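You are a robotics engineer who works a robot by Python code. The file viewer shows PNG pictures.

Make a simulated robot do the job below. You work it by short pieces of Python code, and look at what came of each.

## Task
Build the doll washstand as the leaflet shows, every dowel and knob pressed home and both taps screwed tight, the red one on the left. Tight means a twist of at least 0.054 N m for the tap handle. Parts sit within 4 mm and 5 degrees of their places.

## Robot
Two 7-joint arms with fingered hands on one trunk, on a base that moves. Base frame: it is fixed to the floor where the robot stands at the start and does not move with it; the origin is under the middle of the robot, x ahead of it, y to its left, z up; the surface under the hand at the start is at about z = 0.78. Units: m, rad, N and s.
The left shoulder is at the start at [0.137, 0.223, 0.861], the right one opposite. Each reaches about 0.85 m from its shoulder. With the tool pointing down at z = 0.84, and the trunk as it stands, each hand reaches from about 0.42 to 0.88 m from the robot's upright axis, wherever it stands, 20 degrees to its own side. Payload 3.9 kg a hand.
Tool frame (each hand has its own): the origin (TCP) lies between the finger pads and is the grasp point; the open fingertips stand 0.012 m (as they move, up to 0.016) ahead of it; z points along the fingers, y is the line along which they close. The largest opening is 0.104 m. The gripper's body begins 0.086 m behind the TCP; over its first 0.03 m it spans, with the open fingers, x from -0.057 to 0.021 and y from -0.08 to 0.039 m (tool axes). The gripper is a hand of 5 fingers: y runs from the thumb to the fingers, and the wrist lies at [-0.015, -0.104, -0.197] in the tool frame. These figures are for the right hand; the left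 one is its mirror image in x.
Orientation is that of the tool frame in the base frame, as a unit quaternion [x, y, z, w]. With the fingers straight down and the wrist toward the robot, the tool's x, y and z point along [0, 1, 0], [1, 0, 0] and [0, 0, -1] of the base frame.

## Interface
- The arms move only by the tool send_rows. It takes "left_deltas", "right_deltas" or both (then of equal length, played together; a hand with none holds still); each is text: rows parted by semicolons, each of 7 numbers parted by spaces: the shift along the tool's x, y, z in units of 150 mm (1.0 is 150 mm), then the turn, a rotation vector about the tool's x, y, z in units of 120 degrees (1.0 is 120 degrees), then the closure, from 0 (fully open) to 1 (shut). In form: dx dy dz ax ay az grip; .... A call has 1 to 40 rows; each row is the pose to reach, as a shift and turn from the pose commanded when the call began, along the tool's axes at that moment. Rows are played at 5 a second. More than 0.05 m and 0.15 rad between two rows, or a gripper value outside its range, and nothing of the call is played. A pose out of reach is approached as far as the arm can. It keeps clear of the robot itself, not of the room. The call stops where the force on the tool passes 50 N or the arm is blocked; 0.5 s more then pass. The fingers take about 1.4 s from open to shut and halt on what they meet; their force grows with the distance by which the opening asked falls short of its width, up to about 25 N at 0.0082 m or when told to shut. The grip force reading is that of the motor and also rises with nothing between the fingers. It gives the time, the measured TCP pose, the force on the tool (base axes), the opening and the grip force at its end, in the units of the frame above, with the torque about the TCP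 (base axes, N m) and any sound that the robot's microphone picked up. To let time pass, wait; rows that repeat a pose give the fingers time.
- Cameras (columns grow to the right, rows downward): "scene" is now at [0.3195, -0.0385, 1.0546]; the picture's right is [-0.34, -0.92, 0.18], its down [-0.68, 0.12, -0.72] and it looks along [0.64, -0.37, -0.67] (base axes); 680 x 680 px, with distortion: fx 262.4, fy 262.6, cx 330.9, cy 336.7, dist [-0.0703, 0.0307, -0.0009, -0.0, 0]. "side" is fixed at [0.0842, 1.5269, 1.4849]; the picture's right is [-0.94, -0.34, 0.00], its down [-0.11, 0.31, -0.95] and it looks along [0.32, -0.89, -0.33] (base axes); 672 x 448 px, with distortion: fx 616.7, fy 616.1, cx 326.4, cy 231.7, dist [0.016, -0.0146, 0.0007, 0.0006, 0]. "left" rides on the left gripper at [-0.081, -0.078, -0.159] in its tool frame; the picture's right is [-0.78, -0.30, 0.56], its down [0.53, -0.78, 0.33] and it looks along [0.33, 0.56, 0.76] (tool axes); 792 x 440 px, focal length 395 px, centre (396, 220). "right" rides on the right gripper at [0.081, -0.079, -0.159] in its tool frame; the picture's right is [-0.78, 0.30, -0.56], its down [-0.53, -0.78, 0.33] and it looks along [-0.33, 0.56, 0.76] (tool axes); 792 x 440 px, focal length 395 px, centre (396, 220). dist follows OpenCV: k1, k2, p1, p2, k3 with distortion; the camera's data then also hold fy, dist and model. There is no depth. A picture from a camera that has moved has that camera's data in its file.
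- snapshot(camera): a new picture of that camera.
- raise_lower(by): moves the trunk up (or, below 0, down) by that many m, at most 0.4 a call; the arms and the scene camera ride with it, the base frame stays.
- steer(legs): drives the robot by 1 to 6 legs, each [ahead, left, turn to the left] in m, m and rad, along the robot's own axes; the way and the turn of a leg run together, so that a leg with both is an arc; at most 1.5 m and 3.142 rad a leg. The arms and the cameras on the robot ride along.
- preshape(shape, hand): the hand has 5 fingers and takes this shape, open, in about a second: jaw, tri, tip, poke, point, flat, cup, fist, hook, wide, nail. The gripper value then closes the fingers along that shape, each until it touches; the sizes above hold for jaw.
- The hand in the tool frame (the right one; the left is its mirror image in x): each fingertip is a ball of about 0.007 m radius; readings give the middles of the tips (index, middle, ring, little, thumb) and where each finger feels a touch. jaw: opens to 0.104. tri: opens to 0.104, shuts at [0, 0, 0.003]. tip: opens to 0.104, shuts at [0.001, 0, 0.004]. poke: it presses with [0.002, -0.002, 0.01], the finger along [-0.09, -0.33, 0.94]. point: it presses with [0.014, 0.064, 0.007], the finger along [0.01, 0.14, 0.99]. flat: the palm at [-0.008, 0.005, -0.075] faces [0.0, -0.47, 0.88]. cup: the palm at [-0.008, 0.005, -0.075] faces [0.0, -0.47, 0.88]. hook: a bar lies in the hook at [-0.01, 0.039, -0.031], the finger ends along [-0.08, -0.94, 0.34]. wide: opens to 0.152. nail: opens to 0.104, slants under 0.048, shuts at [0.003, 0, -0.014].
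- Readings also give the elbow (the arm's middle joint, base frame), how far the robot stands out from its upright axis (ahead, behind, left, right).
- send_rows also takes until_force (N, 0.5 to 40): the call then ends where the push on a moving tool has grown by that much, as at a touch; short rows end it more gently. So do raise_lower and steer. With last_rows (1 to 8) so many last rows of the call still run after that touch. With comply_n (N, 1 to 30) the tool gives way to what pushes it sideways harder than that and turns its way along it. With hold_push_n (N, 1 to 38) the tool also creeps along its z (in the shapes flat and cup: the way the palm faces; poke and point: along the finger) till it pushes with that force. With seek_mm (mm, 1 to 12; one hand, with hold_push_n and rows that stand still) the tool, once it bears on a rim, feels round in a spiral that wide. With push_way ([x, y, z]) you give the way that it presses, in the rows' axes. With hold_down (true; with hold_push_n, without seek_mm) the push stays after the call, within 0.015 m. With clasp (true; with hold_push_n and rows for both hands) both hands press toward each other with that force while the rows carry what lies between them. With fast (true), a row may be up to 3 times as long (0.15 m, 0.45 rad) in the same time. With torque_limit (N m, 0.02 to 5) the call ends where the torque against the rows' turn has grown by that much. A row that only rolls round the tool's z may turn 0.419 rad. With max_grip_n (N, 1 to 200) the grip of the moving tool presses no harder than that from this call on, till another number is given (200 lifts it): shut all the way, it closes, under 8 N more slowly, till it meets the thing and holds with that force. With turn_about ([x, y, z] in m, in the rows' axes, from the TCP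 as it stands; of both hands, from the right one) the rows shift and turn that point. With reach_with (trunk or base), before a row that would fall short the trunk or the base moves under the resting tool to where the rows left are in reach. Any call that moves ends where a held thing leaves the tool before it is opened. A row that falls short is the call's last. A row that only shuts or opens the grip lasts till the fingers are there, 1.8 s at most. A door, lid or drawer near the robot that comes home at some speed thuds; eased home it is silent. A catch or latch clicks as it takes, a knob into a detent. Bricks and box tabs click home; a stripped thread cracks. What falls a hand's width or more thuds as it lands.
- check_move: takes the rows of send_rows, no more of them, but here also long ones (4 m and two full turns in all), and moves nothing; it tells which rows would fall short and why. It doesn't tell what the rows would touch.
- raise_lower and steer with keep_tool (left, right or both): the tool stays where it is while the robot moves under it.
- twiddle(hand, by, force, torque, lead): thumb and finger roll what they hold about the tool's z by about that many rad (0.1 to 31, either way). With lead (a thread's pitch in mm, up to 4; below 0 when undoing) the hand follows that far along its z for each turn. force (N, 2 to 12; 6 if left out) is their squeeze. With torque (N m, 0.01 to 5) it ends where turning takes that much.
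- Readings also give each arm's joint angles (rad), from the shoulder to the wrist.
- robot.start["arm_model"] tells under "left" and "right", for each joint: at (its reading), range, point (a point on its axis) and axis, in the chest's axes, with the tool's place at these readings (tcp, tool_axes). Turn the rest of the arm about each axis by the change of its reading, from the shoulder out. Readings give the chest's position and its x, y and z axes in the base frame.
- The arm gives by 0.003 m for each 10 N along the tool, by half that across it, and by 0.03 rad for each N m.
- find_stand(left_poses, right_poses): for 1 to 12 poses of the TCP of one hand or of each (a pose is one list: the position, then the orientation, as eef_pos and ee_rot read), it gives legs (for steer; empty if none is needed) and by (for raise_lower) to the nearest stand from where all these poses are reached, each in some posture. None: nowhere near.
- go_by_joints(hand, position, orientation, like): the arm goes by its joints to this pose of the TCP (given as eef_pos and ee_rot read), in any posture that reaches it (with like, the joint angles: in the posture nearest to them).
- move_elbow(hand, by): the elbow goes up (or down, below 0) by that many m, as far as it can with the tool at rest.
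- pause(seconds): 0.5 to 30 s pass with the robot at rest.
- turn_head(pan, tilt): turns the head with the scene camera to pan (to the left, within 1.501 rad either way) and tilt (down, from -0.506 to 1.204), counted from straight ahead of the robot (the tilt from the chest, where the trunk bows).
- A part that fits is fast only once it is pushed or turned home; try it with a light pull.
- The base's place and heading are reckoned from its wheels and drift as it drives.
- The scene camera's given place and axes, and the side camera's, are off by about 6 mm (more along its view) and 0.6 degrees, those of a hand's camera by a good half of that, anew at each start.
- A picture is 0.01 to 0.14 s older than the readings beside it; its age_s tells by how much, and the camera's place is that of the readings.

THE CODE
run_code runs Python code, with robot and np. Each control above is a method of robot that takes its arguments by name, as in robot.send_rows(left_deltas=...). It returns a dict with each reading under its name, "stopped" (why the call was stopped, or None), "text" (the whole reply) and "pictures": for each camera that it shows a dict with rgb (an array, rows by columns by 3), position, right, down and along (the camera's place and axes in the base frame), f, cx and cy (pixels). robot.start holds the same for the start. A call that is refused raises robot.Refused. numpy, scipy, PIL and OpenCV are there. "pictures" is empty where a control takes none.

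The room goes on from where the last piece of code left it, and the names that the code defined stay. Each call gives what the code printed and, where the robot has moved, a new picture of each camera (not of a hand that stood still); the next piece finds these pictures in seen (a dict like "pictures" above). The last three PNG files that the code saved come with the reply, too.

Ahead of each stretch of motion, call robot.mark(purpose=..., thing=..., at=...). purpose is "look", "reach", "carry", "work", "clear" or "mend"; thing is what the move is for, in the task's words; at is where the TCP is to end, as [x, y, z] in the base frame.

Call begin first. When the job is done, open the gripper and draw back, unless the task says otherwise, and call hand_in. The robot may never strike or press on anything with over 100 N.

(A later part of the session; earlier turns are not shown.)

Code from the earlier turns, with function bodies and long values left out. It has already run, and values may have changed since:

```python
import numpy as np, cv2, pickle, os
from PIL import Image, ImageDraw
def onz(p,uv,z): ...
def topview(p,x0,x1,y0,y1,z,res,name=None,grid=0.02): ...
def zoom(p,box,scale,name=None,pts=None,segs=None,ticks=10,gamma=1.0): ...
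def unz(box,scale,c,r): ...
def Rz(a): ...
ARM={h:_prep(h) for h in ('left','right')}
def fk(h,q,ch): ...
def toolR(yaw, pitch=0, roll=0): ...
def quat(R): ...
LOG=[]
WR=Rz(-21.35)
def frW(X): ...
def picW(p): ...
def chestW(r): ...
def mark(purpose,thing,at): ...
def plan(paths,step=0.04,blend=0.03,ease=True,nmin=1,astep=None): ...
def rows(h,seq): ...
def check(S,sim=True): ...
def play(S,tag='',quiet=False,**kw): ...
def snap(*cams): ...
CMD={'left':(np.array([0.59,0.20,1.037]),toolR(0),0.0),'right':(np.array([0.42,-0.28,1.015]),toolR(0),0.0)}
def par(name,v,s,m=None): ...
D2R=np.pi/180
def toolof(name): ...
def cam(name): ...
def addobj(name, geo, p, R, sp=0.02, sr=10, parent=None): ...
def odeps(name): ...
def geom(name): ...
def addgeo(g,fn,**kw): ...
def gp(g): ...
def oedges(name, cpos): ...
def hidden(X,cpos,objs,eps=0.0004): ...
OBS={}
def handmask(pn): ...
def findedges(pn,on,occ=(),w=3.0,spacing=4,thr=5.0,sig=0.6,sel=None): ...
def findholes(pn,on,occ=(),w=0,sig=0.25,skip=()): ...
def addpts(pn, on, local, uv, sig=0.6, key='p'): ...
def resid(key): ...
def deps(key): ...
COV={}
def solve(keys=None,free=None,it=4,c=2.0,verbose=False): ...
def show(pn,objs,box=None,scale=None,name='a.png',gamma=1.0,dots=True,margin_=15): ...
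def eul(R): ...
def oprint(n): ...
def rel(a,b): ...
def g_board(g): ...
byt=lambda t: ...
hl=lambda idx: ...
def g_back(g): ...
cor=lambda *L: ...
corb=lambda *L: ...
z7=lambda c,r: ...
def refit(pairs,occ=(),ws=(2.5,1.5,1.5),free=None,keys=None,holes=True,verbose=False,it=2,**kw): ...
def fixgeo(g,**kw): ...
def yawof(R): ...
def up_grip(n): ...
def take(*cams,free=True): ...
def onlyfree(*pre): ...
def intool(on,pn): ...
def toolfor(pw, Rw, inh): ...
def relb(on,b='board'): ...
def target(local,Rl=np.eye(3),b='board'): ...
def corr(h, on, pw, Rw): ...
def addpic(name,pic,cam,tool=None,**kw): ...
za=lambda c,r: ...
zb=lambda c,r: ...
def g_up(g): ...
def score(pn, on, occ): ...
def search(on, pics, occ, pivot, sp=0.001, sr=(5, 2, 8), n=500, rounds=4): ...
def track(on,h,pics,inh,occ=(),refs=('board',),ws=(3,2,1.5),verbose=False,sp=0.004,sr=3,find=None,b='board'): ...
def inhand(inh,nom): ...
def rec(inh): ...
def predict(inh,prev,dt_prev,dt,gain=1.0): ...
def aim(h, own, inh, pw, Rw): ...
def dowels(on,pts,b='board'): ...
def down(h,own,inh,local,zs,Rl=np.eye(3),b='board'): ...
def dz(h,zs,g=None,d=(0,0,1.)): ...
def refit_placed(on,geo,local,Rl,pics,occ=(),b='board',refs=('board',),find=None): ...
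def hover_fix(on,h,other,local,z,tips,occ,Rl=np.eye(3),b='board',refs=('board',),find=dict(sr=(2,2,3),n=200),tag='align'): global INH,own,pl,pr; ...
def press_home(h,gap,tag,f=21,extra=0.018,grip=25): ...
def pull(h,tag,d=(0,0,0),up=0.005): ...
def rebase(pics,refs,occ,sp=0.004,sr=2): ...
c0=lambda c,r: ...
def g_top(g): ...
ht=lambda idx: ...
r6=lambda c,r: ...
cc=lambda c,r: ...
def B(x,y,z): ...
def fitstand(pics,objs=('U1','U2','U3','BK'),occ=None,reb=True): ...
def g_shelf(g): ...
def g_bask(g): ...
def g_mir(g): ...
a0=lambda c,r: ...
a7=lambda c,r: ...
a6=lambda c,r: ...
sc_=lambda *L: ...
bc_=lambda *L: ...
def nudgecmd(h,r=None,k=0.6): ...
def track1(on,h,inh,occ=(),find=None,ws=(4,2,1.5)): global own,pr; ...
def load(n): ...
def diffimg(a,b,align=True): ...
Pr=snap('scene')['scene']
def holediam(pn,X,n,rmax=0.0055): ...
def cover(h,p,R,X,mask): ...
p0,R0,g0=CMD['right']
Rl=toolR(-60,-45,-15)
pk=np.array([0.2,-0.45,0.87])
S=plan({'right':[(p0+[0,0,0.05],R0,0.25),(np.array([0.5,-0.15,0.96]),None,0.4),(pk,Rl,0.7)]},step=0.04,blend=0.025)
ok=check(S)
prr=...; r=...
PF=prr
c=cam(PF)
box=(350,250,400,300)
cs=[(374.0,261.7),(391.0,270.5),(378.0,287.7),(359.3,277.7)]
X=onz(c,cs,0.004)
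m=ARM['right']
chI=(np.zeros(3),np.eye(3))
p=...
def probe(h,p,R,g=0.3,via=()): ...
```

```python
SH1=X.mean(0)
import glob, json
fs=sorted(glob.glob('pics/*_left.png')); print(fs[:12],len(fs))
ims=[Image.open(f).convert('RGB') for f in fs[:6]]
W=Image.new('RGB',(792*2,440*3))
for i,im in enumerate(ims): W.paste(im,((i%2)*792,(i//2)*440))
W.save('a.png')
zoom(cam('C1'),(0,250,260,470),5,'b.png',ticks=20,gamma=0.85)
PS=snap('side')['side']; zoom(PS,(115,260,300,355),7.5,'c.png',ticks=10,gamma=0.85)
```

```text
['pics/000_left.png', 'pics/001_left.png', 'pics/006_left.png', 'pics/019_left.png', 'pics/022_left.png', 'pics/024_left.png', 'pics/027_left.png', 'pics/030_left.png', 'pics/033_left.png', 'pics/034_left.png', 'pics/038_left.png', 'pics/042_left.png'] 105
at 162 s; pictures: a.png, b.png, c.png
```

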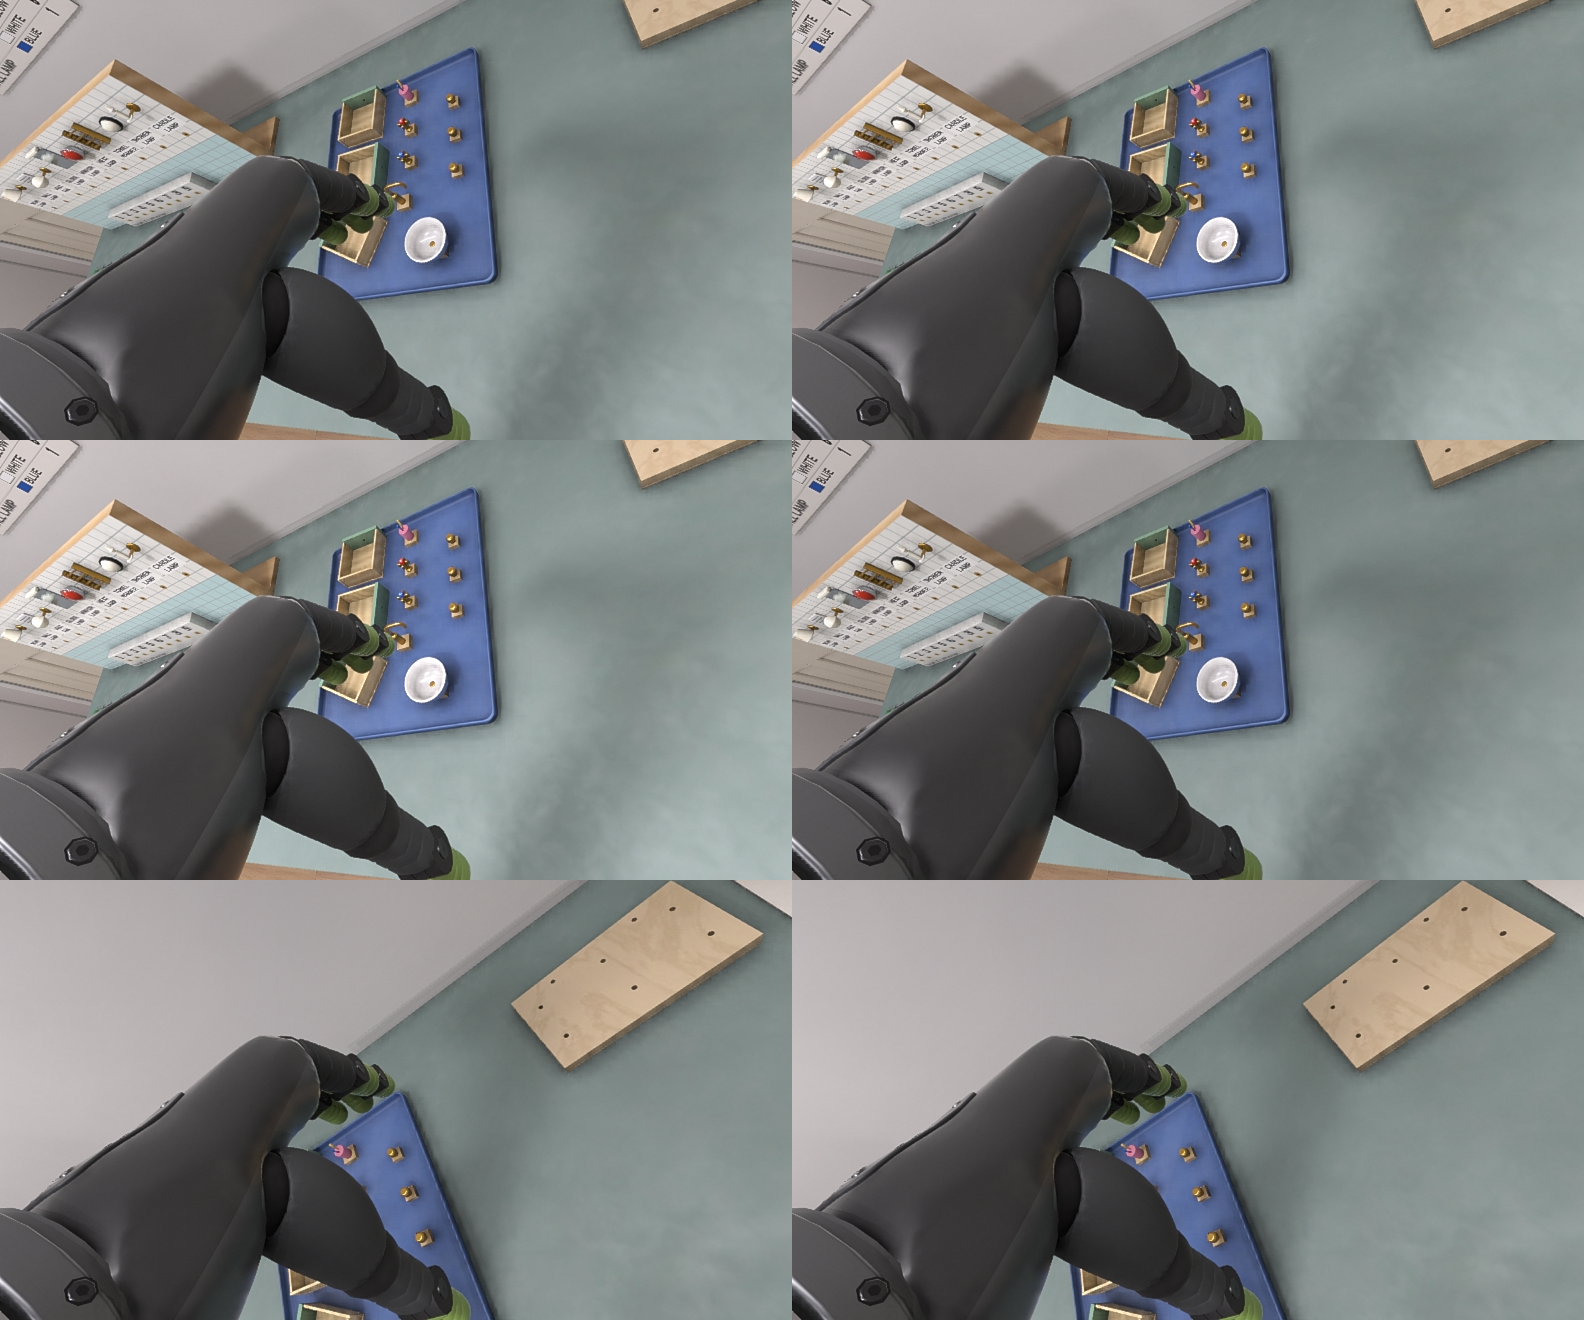

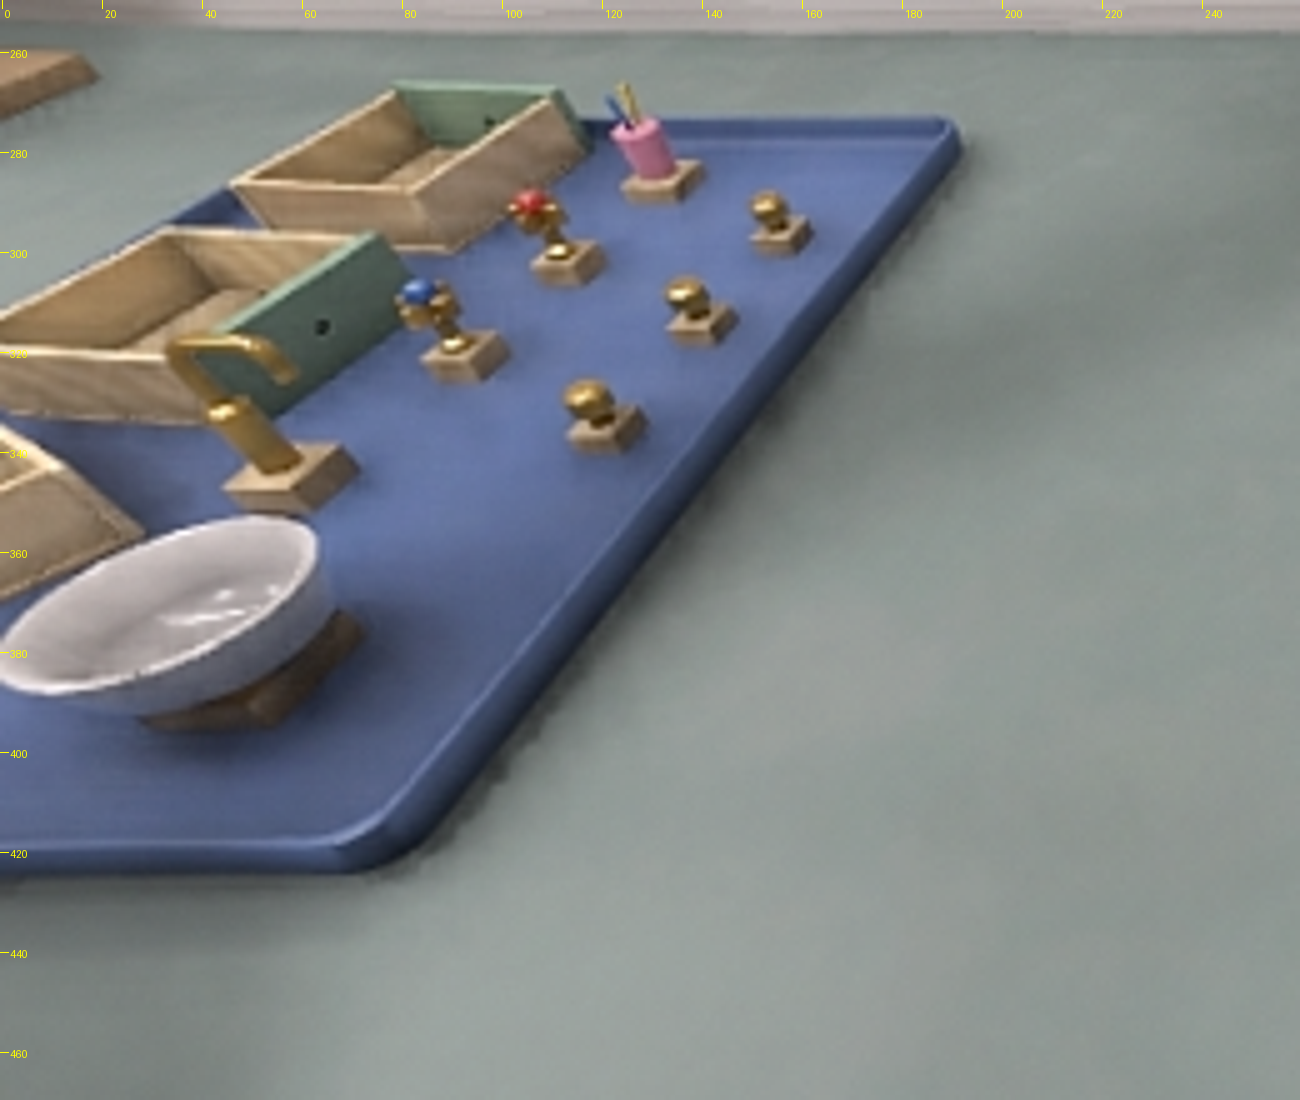

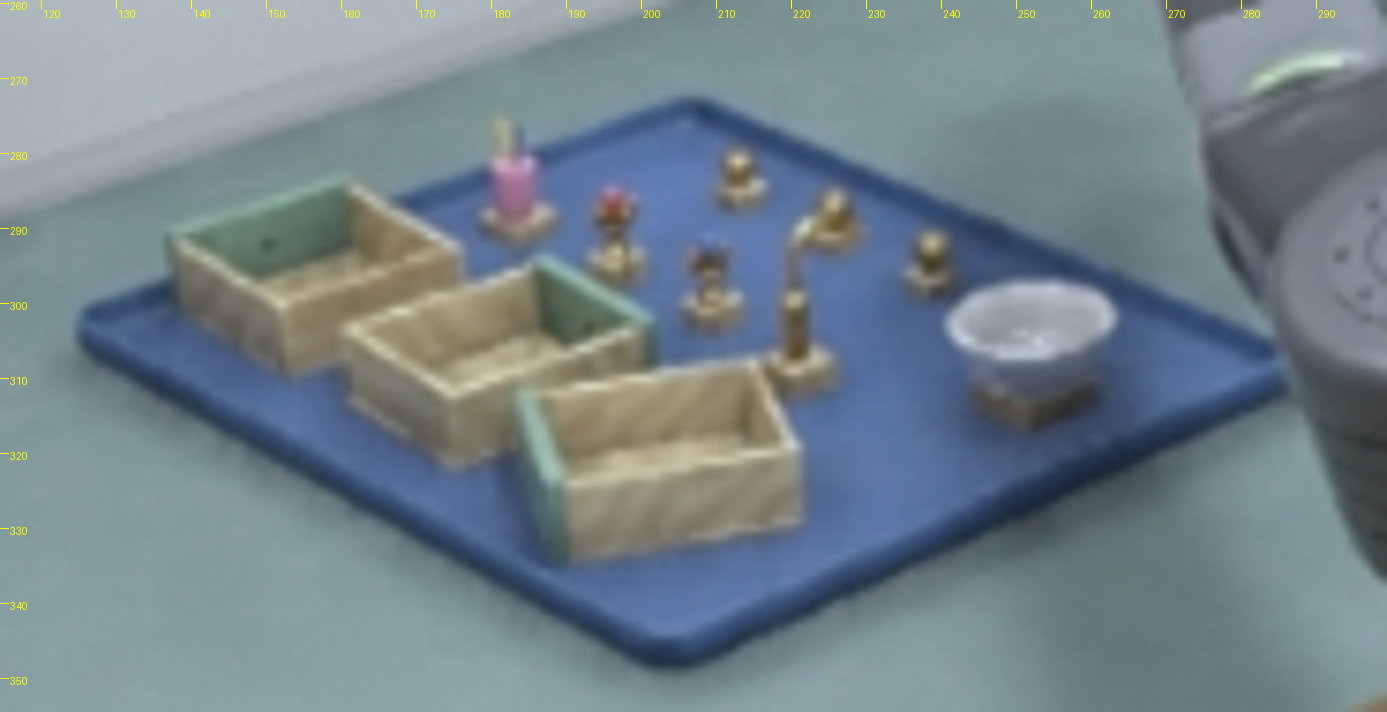

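```python
zoom(cam('L1'),(315,75,425,285),6,'a.png',ticks=10,gamma=0.85)
pn=take('scene')
zoom(cam(pn),(10,280,190,400),7.5,'b.png',ticks=10,gamma=0.85)
print([ (n,np.round(toolof(n)[0],3)) for n in ['L1','L2','L4','L6','C1','C0','C6','C7']])
zoom(cam('C0'),(0,0,680,680),1.5,'c.png',ticks=40)
```

```text
[('L1', array([0.589, 0.2  , 1.037])), ('L2', array([0.775, 0.005, 0.827])), ('L4', array([0.742, 0.003, 0.814])), ('L6', array([ 0.611, -0.01 ,  0.958])), ('C1', array([ 0.327, -0.001,  1.057])), ('C0', array([ 0.249, -0.078,  1.053])), ('C6', array([ 0.175, -0.003,  1.303])), ('C7', array([ 0.157, -0.015,  1.262]))]
at 162 s; pictures: a.png, b.png, c.png
```

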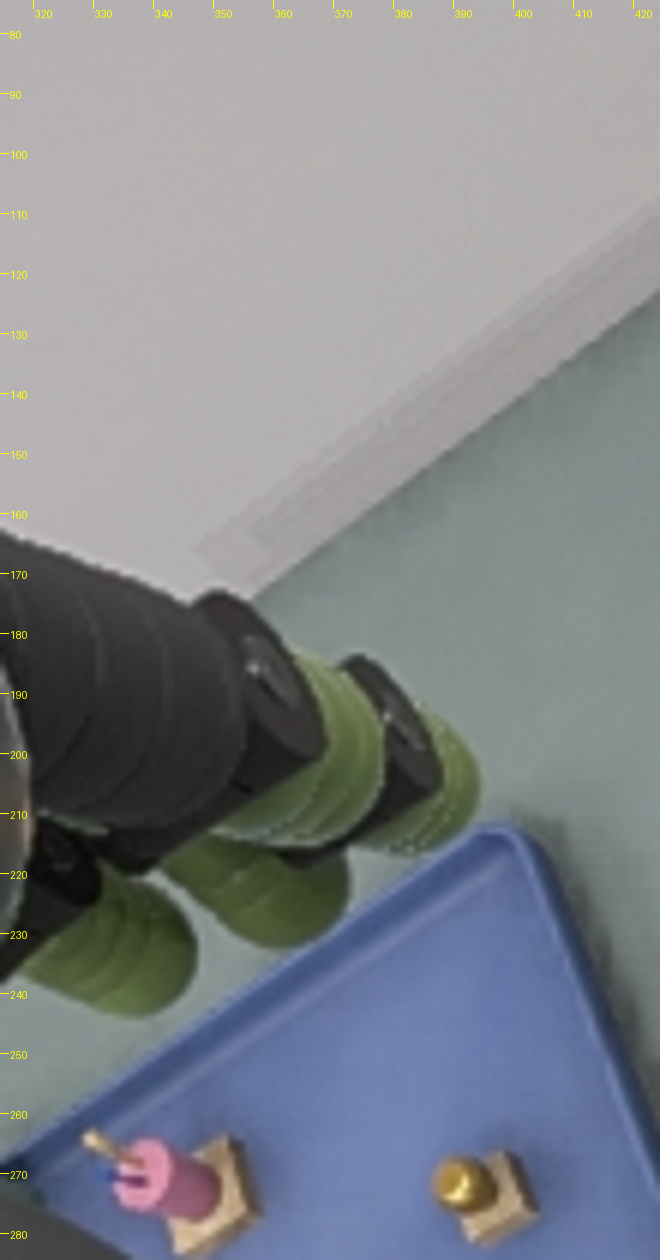

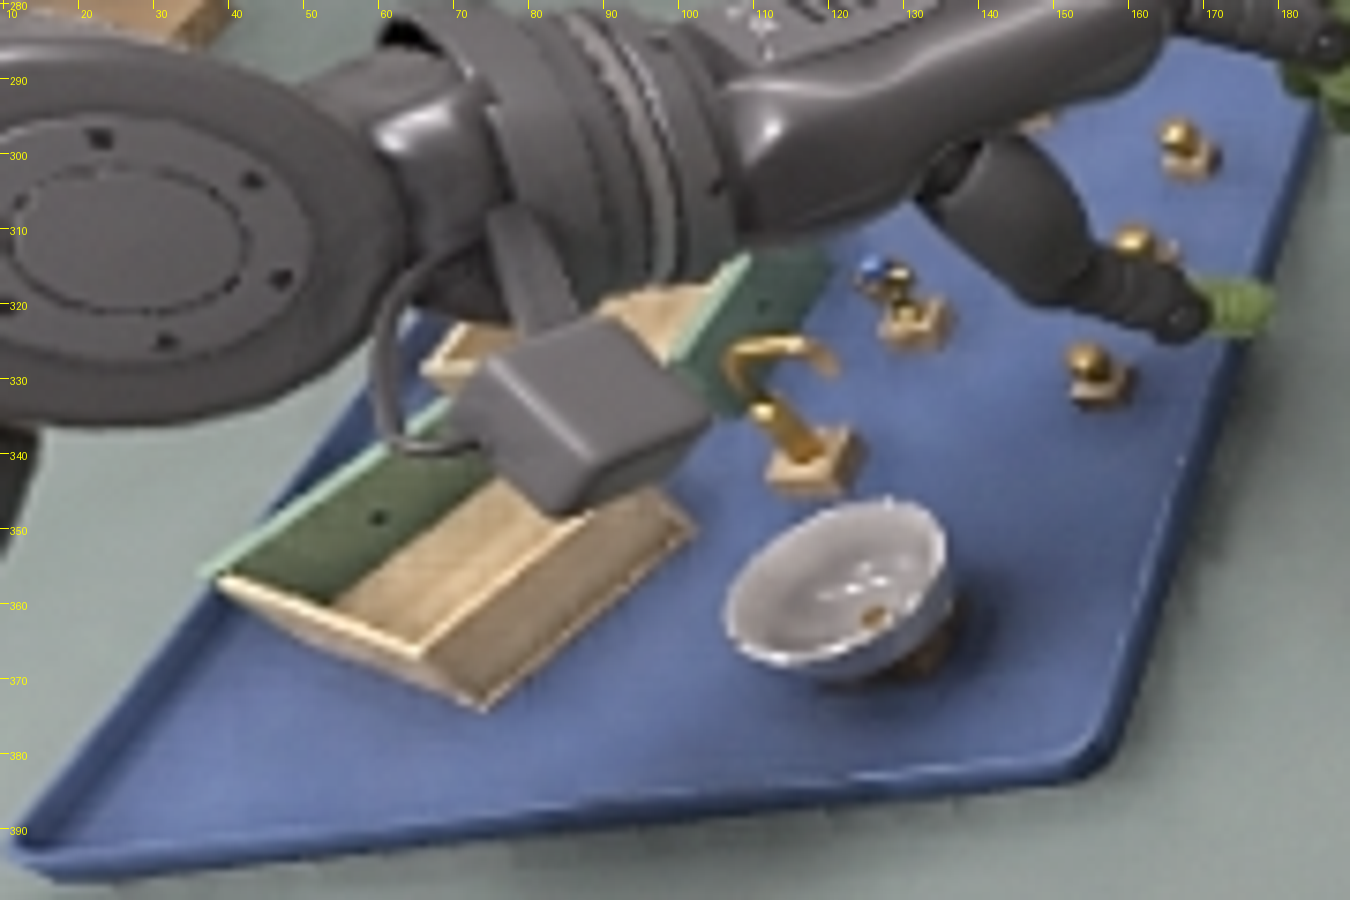

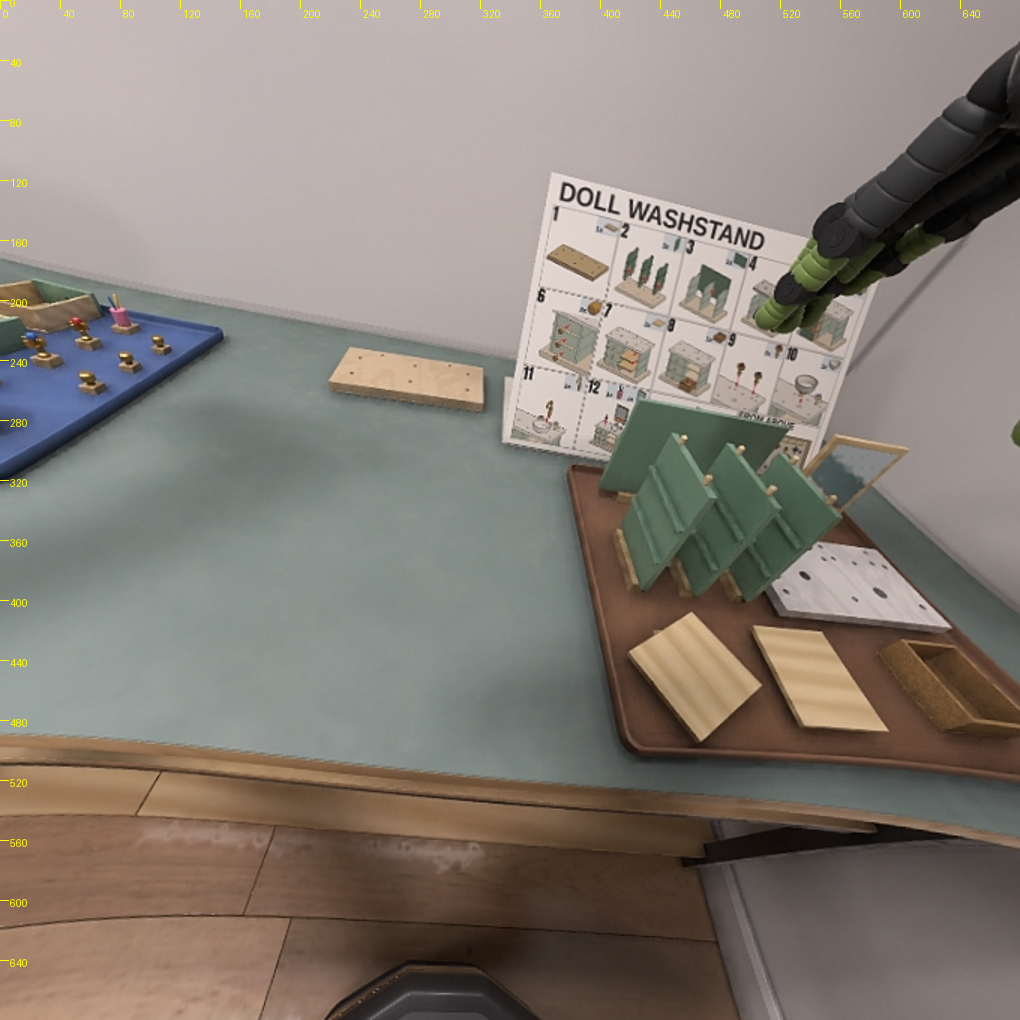

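```python
def g_dr(g):
    w,L,H,t,wf,Hf,tf,zf=g['w']/2,g['L'],g['H'],g['t'],g['wf']/2,g['Hf'],g['tf'],g['zf']
    return dict(boxes=[((0,-wf,zf),(tf,wf,Hf)),((tf,w-t,0),(L,w,H)),((tf,-w,0),(L,-w+t,H)),((L-t,-w,0),(L,w,H))],occl=[((tf,-w,0),(L,w,0.003))])
addgeo('dr',g_dr,w=(68,4),L=(78,5),H=(31,3),t=(2.5,0.7),wf=(70,4),Hf=(33,3),tf=(5,1),zf=(0,0.01),hz=(17,3))
par('mount:side',np.zeros(6),[0.008]*3+[0.7*D2R]*3)
addpic('S1',PS,'side'); addpic('L0',picW(robot.start['pictures']['left']),'left',sp=0.006,sr=0.6)
for n,p,y in [('d1',(0.808,0.478),180),('d2',(0.666,0.433),90),('d3',(0.575,0.517),-110)]:
    addobj(n,'dr',[p[0],p[1],0.784],Rz(y),[0.02,0.02,0.0005],[0.05,0.05,20])
FT=lambda s,i=0:(lambda g:(g['tf']*i,s*g['wf']/2,g['Hf']))
FB=lambda s:(lambda g:(0,s*g['wf']/2,0))
BT=lambda s:(lambda g:(g['L'],s*g['w']/2,g['H']))
BB=lambda s:(lambda g:(g['L'],s*g['w']/2,0))
HO=lambda i:(lambda g:(g['tf']*i,0,g['hz']))
def manual(pn,on,box,sc,items,sig=0.8):
    fs=[f for f,_ in items]; addpts(pn,on,lambda g,fs=fs:[f(g) for f in fs],[unz(box,sc,*uv) for _,uv in items],sig)
b=(0,250,260,470)
manual('C1','d1',b,5,[(BT(-1),(230,184)),(BT(1),(414,192)),(BB(1),(452,251)),(FT(1),(557,86)),(FT(-1),(397,80)),(HO(1),(490,123))])
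manual('C1','d2',b,5,[(FT(-1),(383,233)),(BT(-1),(163,227)),(HO(0),(322,327))])
b=(115,260,300,355)
manual('S1','d1',b,7.5,[(FT(-1),(168,232)),(FT(1),(344,174)),(BT(-1),(281,304)),(BT(1),(462,247)),(BB(-1),(288,375)),(HO(1),(269,244))])
manual('S1','d2',b,7.5,[(BT(-1),(342,327)),(BT(1),(452,392)),(BB(1),(455,468)),(FT(-1),(545,254)),(FT(1),(657,315)),(HO(1),(590,327))])
manual('S1','d3',b,7.5,[(FT(-1),(514,394)),(FT(1),(553,484)),(BT(-1),(759,361)),(BT(1),(802,446)),(BB(1),(802,526))])
b=(10,280,190,400)
manual(pn,'d3',b,7.5,[(FT(1),(198,574)),(BT(1),(421,657)),(BB(1),(485,711)),(BB(-1),(696,530)),(HO(1),(378,518))])
manual(pn,'d2',b,7.5,[(HO(0),(765,304))])
ks=[k for k in OBS if k[1] in ('d1','d2','d3')]
solve(ks,free=lambda n:n not in('mount:scene','mount:left'),it=6,verbose=True)
print(gp('dr')); [oprint(n) for n in ('d1','d2','d3')]
DR=['d1','d2','d3']
show('L0',DR,name='a.png'); show('S1',DR,name='b.png'); show('C1',DR,name='c.png')
```

```text
('C1', 'd1', 'p') 12 med 0.19 px, >1px: 1
('C1', 'd2', 'p') 6 med 0.21 px, >1px: 0
('S1', 'd1', 'p') 12 med 0.21 px, >1px: 0
('S1', 'd2', 'p') 12 med 0.12 px, >1px: 0
('S1', 'd3', 'p') 10 med 3.76 px, >1px: 6
('C102', 'd3', 'p') 10 med 18.35 px, >1px: 8
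('C102', 'd2', 'p') 2 med 0.31 px, >1px: 0
{'w': 67.48, 'L': 78.1, 'H': 27.55, 't': 2.5, 'wf': 69.24, 'Hf': 29.86, 'tf': 5.07, 'zf': 0.0, 'hz': 15.4}
d1 [813.  474.  784.1] rpy [ -0.   -0.  176.3] sd [3.06 2.89 0.45] [0.05 0.05 0.71]
d2 [667.9 434.1 784. ] rpy [ 0.   -0.   85.76] sd [2.57 2.7  0.44] [0.05 0.05 0.79]
d3 [591.4 516.5 783.9] rpy [  -0.      0.   -140.22] sd [2.75 3.08 0.49] [0.05 0.05 1.55]
a.png box (297, 73, 403, 301) scale 4.386
b.png box (121, 267, 236, 351) scale 11.304
c.png box (0, 250, 133, 371) scale 8.264
at 162 s; pictures: a.png, b.png, c.png
```

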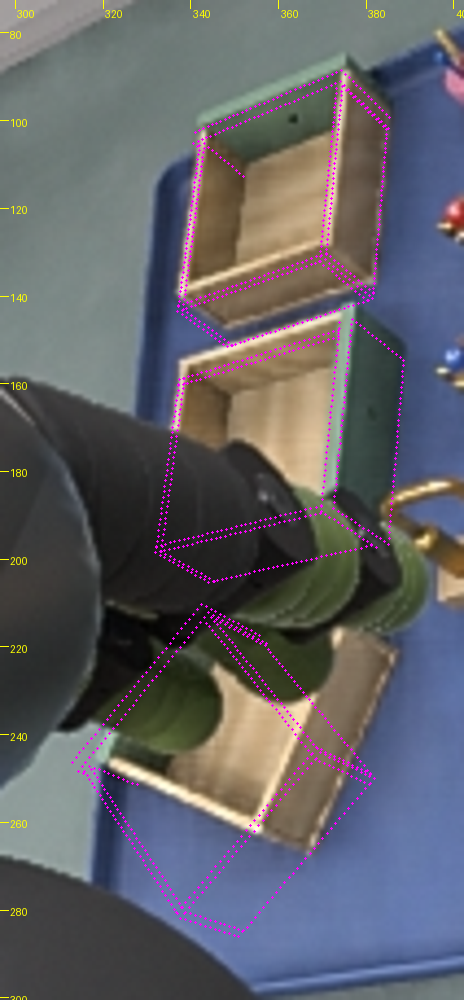

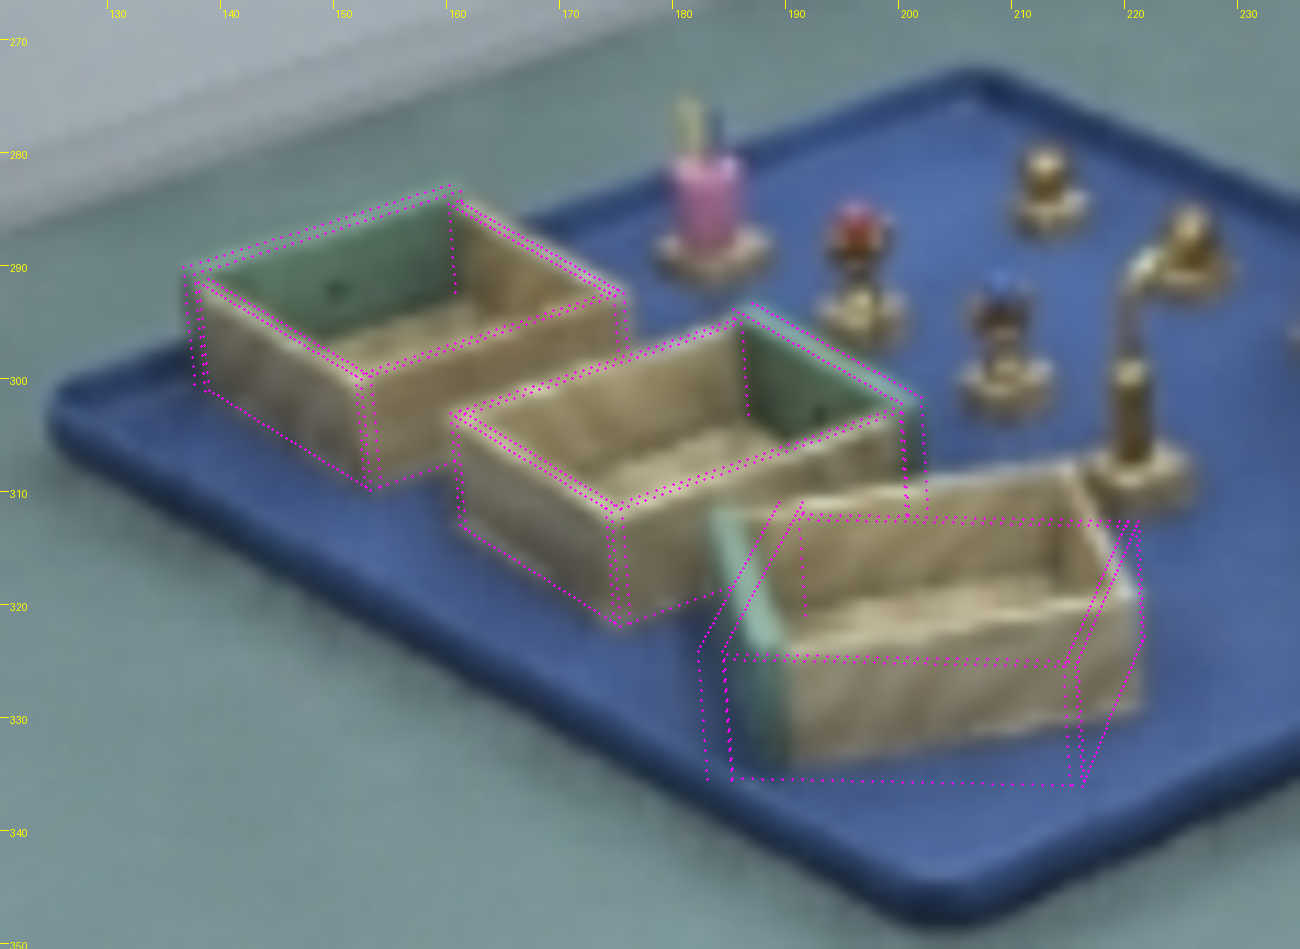

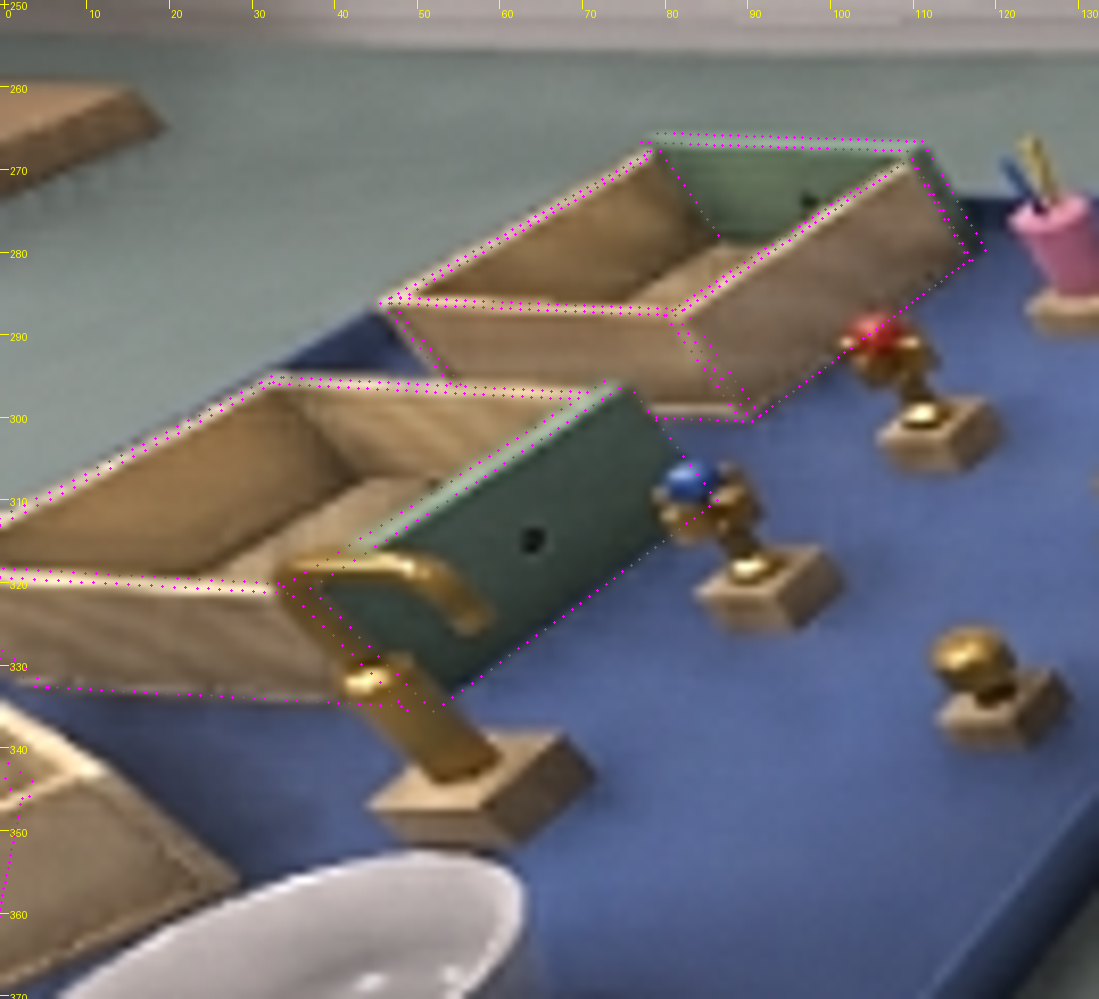

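```python
b=(115,260,300,355)
manual('S1','d3',b,7.5,[(FT(1),(514,394)),(FT(-1),(553,484)),(BT(1),(759,361)),(BT(-1),(802,446)),(BB(-1),(802,526))])
b=(10,280,190,400)
manual(pn,'d3',b,7.5,[(FT(-1),(198,574)),(BT(-1),(421,657)),(BB(-1),(485,711)),(BB(1),(696,530)),(HO(1),(378,518))])
b=(297,73,403,301)
manual('L0','d1',b,4.386,[(FT(-1),(196,117)),(FT(1),(347,53)),(BT(-1),(180,297)),(BT(1),(333,246)),(BB(-1),(224,328)),(HO(1),(293,118))])
manual('L0','d2',b,4.386,[(BT(-1),(182,362)),(FT(-1),(358,303)),(HO(0),(372,411))])
manual('L0','d3',b,4.386,[(BT(-1),(257,833)),(BB(-1),(311,853)),(BB(1),(397,650))])
addobj('d3','dr',[0.575,0.517,0.784],Rz(-110),[0.02,0.02,0.0005],[0.05,0.05,20])
fr=lambda n:n not in('mount:scene','mount:left')
solve([k for k in OBS if k[1] in DR],free=fr,it=6,verbose=True)
for w in (1.5,1.2):
    for p_ in ('C1','L0','S1'):
        for o in DR: findedges(p_,o,DR,w=w,spacing=3,sig=0.8)
    findedges(pn,'d3',DR,w=w,spacing=3,sig=0.8)
    solve([k for k in OBS if k[1] in DR],free=fr,it=3)
print(gp('dr'),np.round(COV['geo:dr']*1000,2)); [oprint(n) for n in DR]
show('L0',DR,name='a.png'); show('S1',DR,name='b.png'); show(pn,DR,name='c.png')
```

```text
('C1', 'd1', 'p') 12 med 0.30 px, >1px: 0
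('C1', 'd2', 'p') 6 med 0.23 px, >1px: 0
('S1', 'd1', 'p') 12 med 0.16 px, >1px: 0
('S1', 'd2', 'p') 12 med 0.11 px, >1px: 0
('S1', 'd3', 'p') 10 med 0.33 px, >1px: 0
('C102', 'd3', 'p') 10 med 0.23 px, >1px: 0
('C102', 'd2', 'p') 2 med 0.39 px, >1px: 0
('L0', 'd1', 'p') 12 med 0.27 px, >1px: 0
('L0', 'd2', 'p') 6 med 0.26 px, >1px: 0
('L0', 'd3', 'p') 6 med 0.12 px, >1px: 0
{'w': 68.79, 'L': 78.41, 'H': 27.27, 't': 2.14, 'wf': 69.68, 'Hf': 29.6, 'tf': 5.9, 'zf': -0.0, 'hz': 15.75} [0.52 0.56 0.49 0.58 0.57 0.31 0.3  0.01 0.64]
d1 [813.7 473.9 784. ] rpy [ -0.    -0.   175.98] sd [2.45 2.17 0.41] [0.05 0.05 0.41]
d2 [668.5 434.8 783.7] rpy [ 0.   -0.   85.67] sd [1.91 1.96 0.37] [0.05 0.05 0.35]
d3 [592.5 519.1 784.2] rpy [   0.     -0.01 -117.55] sd [1.75 2.16 0.4 ] [0.05 0.05 0.43]
a.png box (302, 69, 404, 282) scale 4.695
b.png box (121, 268, 236, 350) scale 11.304
c.png box (20, 265, 148, 389) scale 8.065
at 162 s; pictures: a.png, b.png, c.png
```

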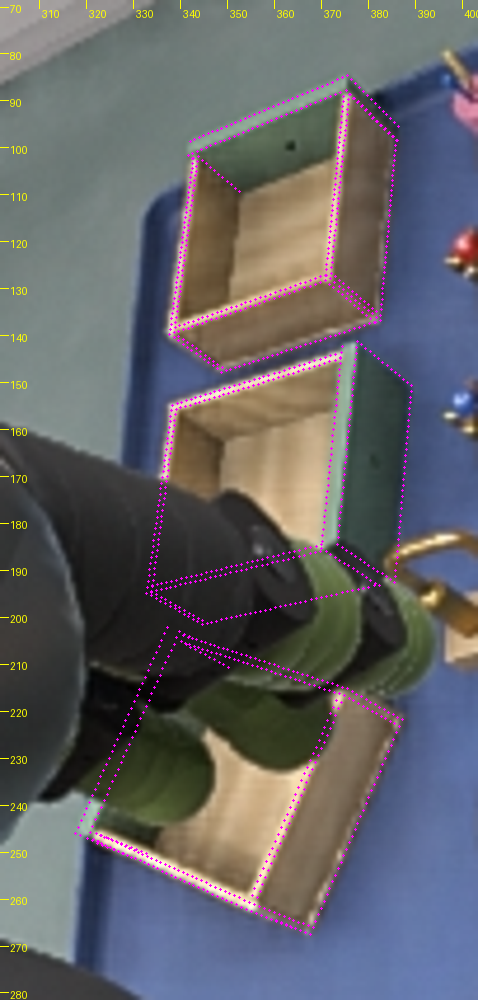

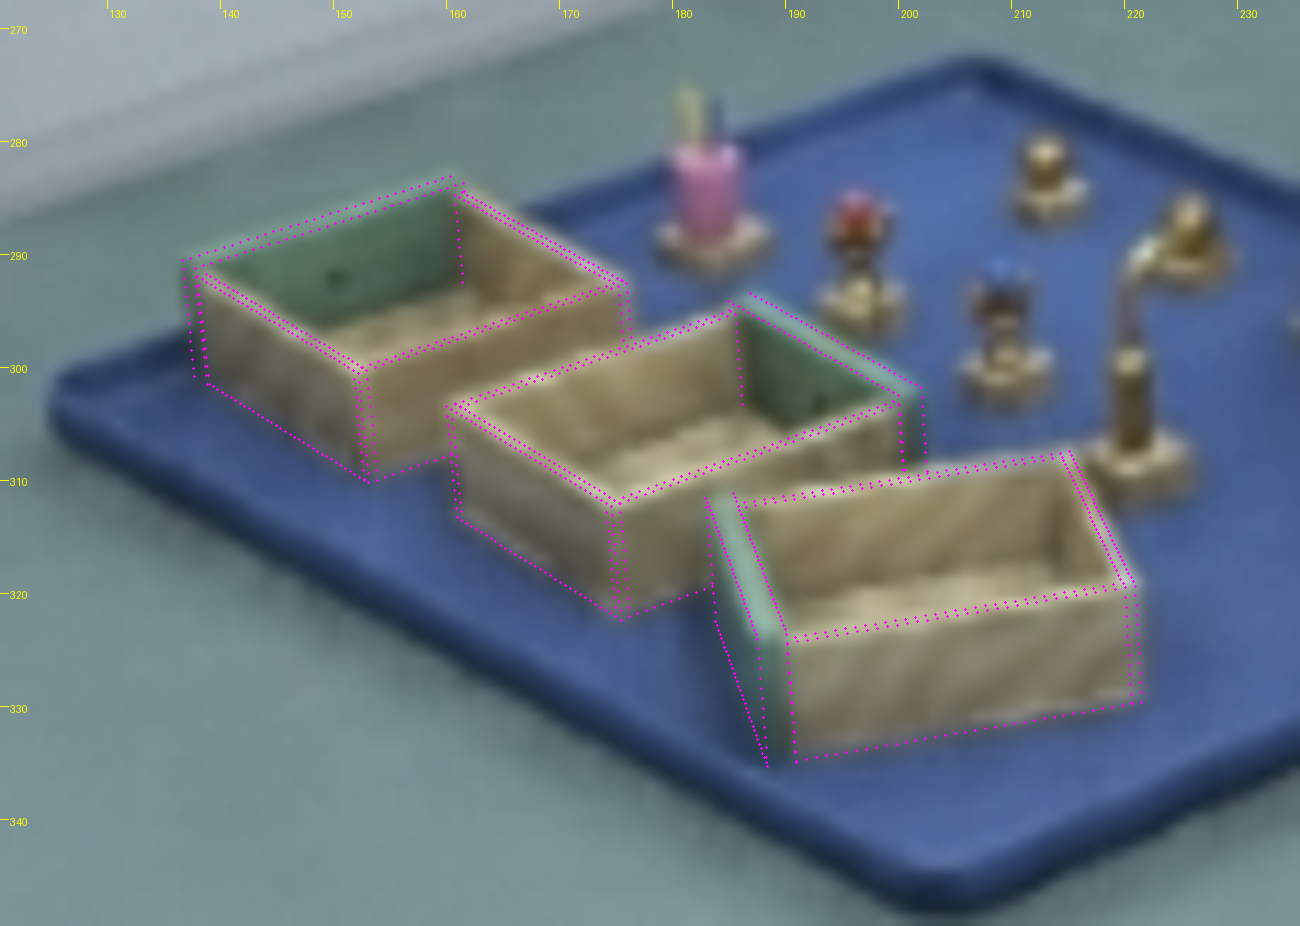

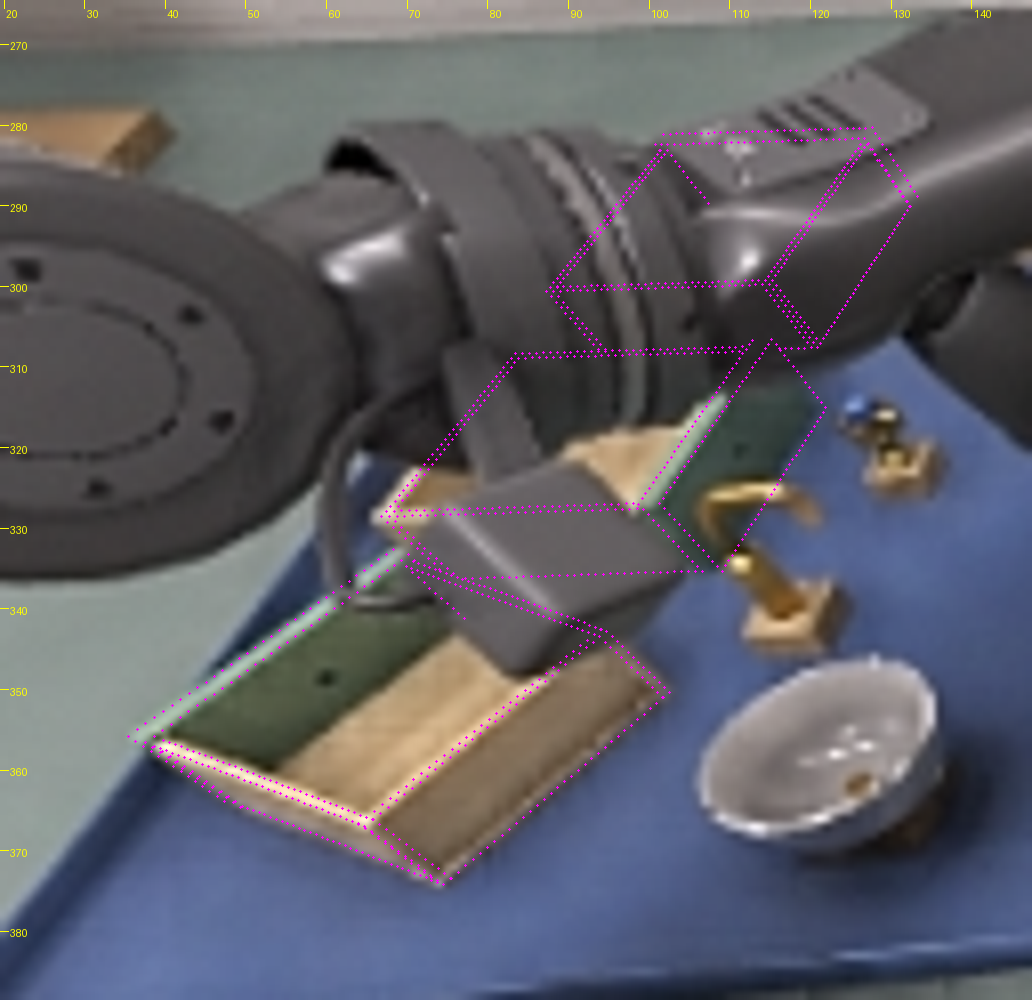

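```python
zoom(cam('L0'),(378,72,478,272),7,'a.png',ticks=10,gamma=0.85)
zoom(cam('L1'),(300,250,470,440),6,'b.png',ticks=10,gamma=0.85)
zoom(cam('C1'),(20,258,180,360),8.5,'c.png',ticks=10,gamma=0.85)
```

```text
at 162 s; pictures: a.png, b.png, c.png
```

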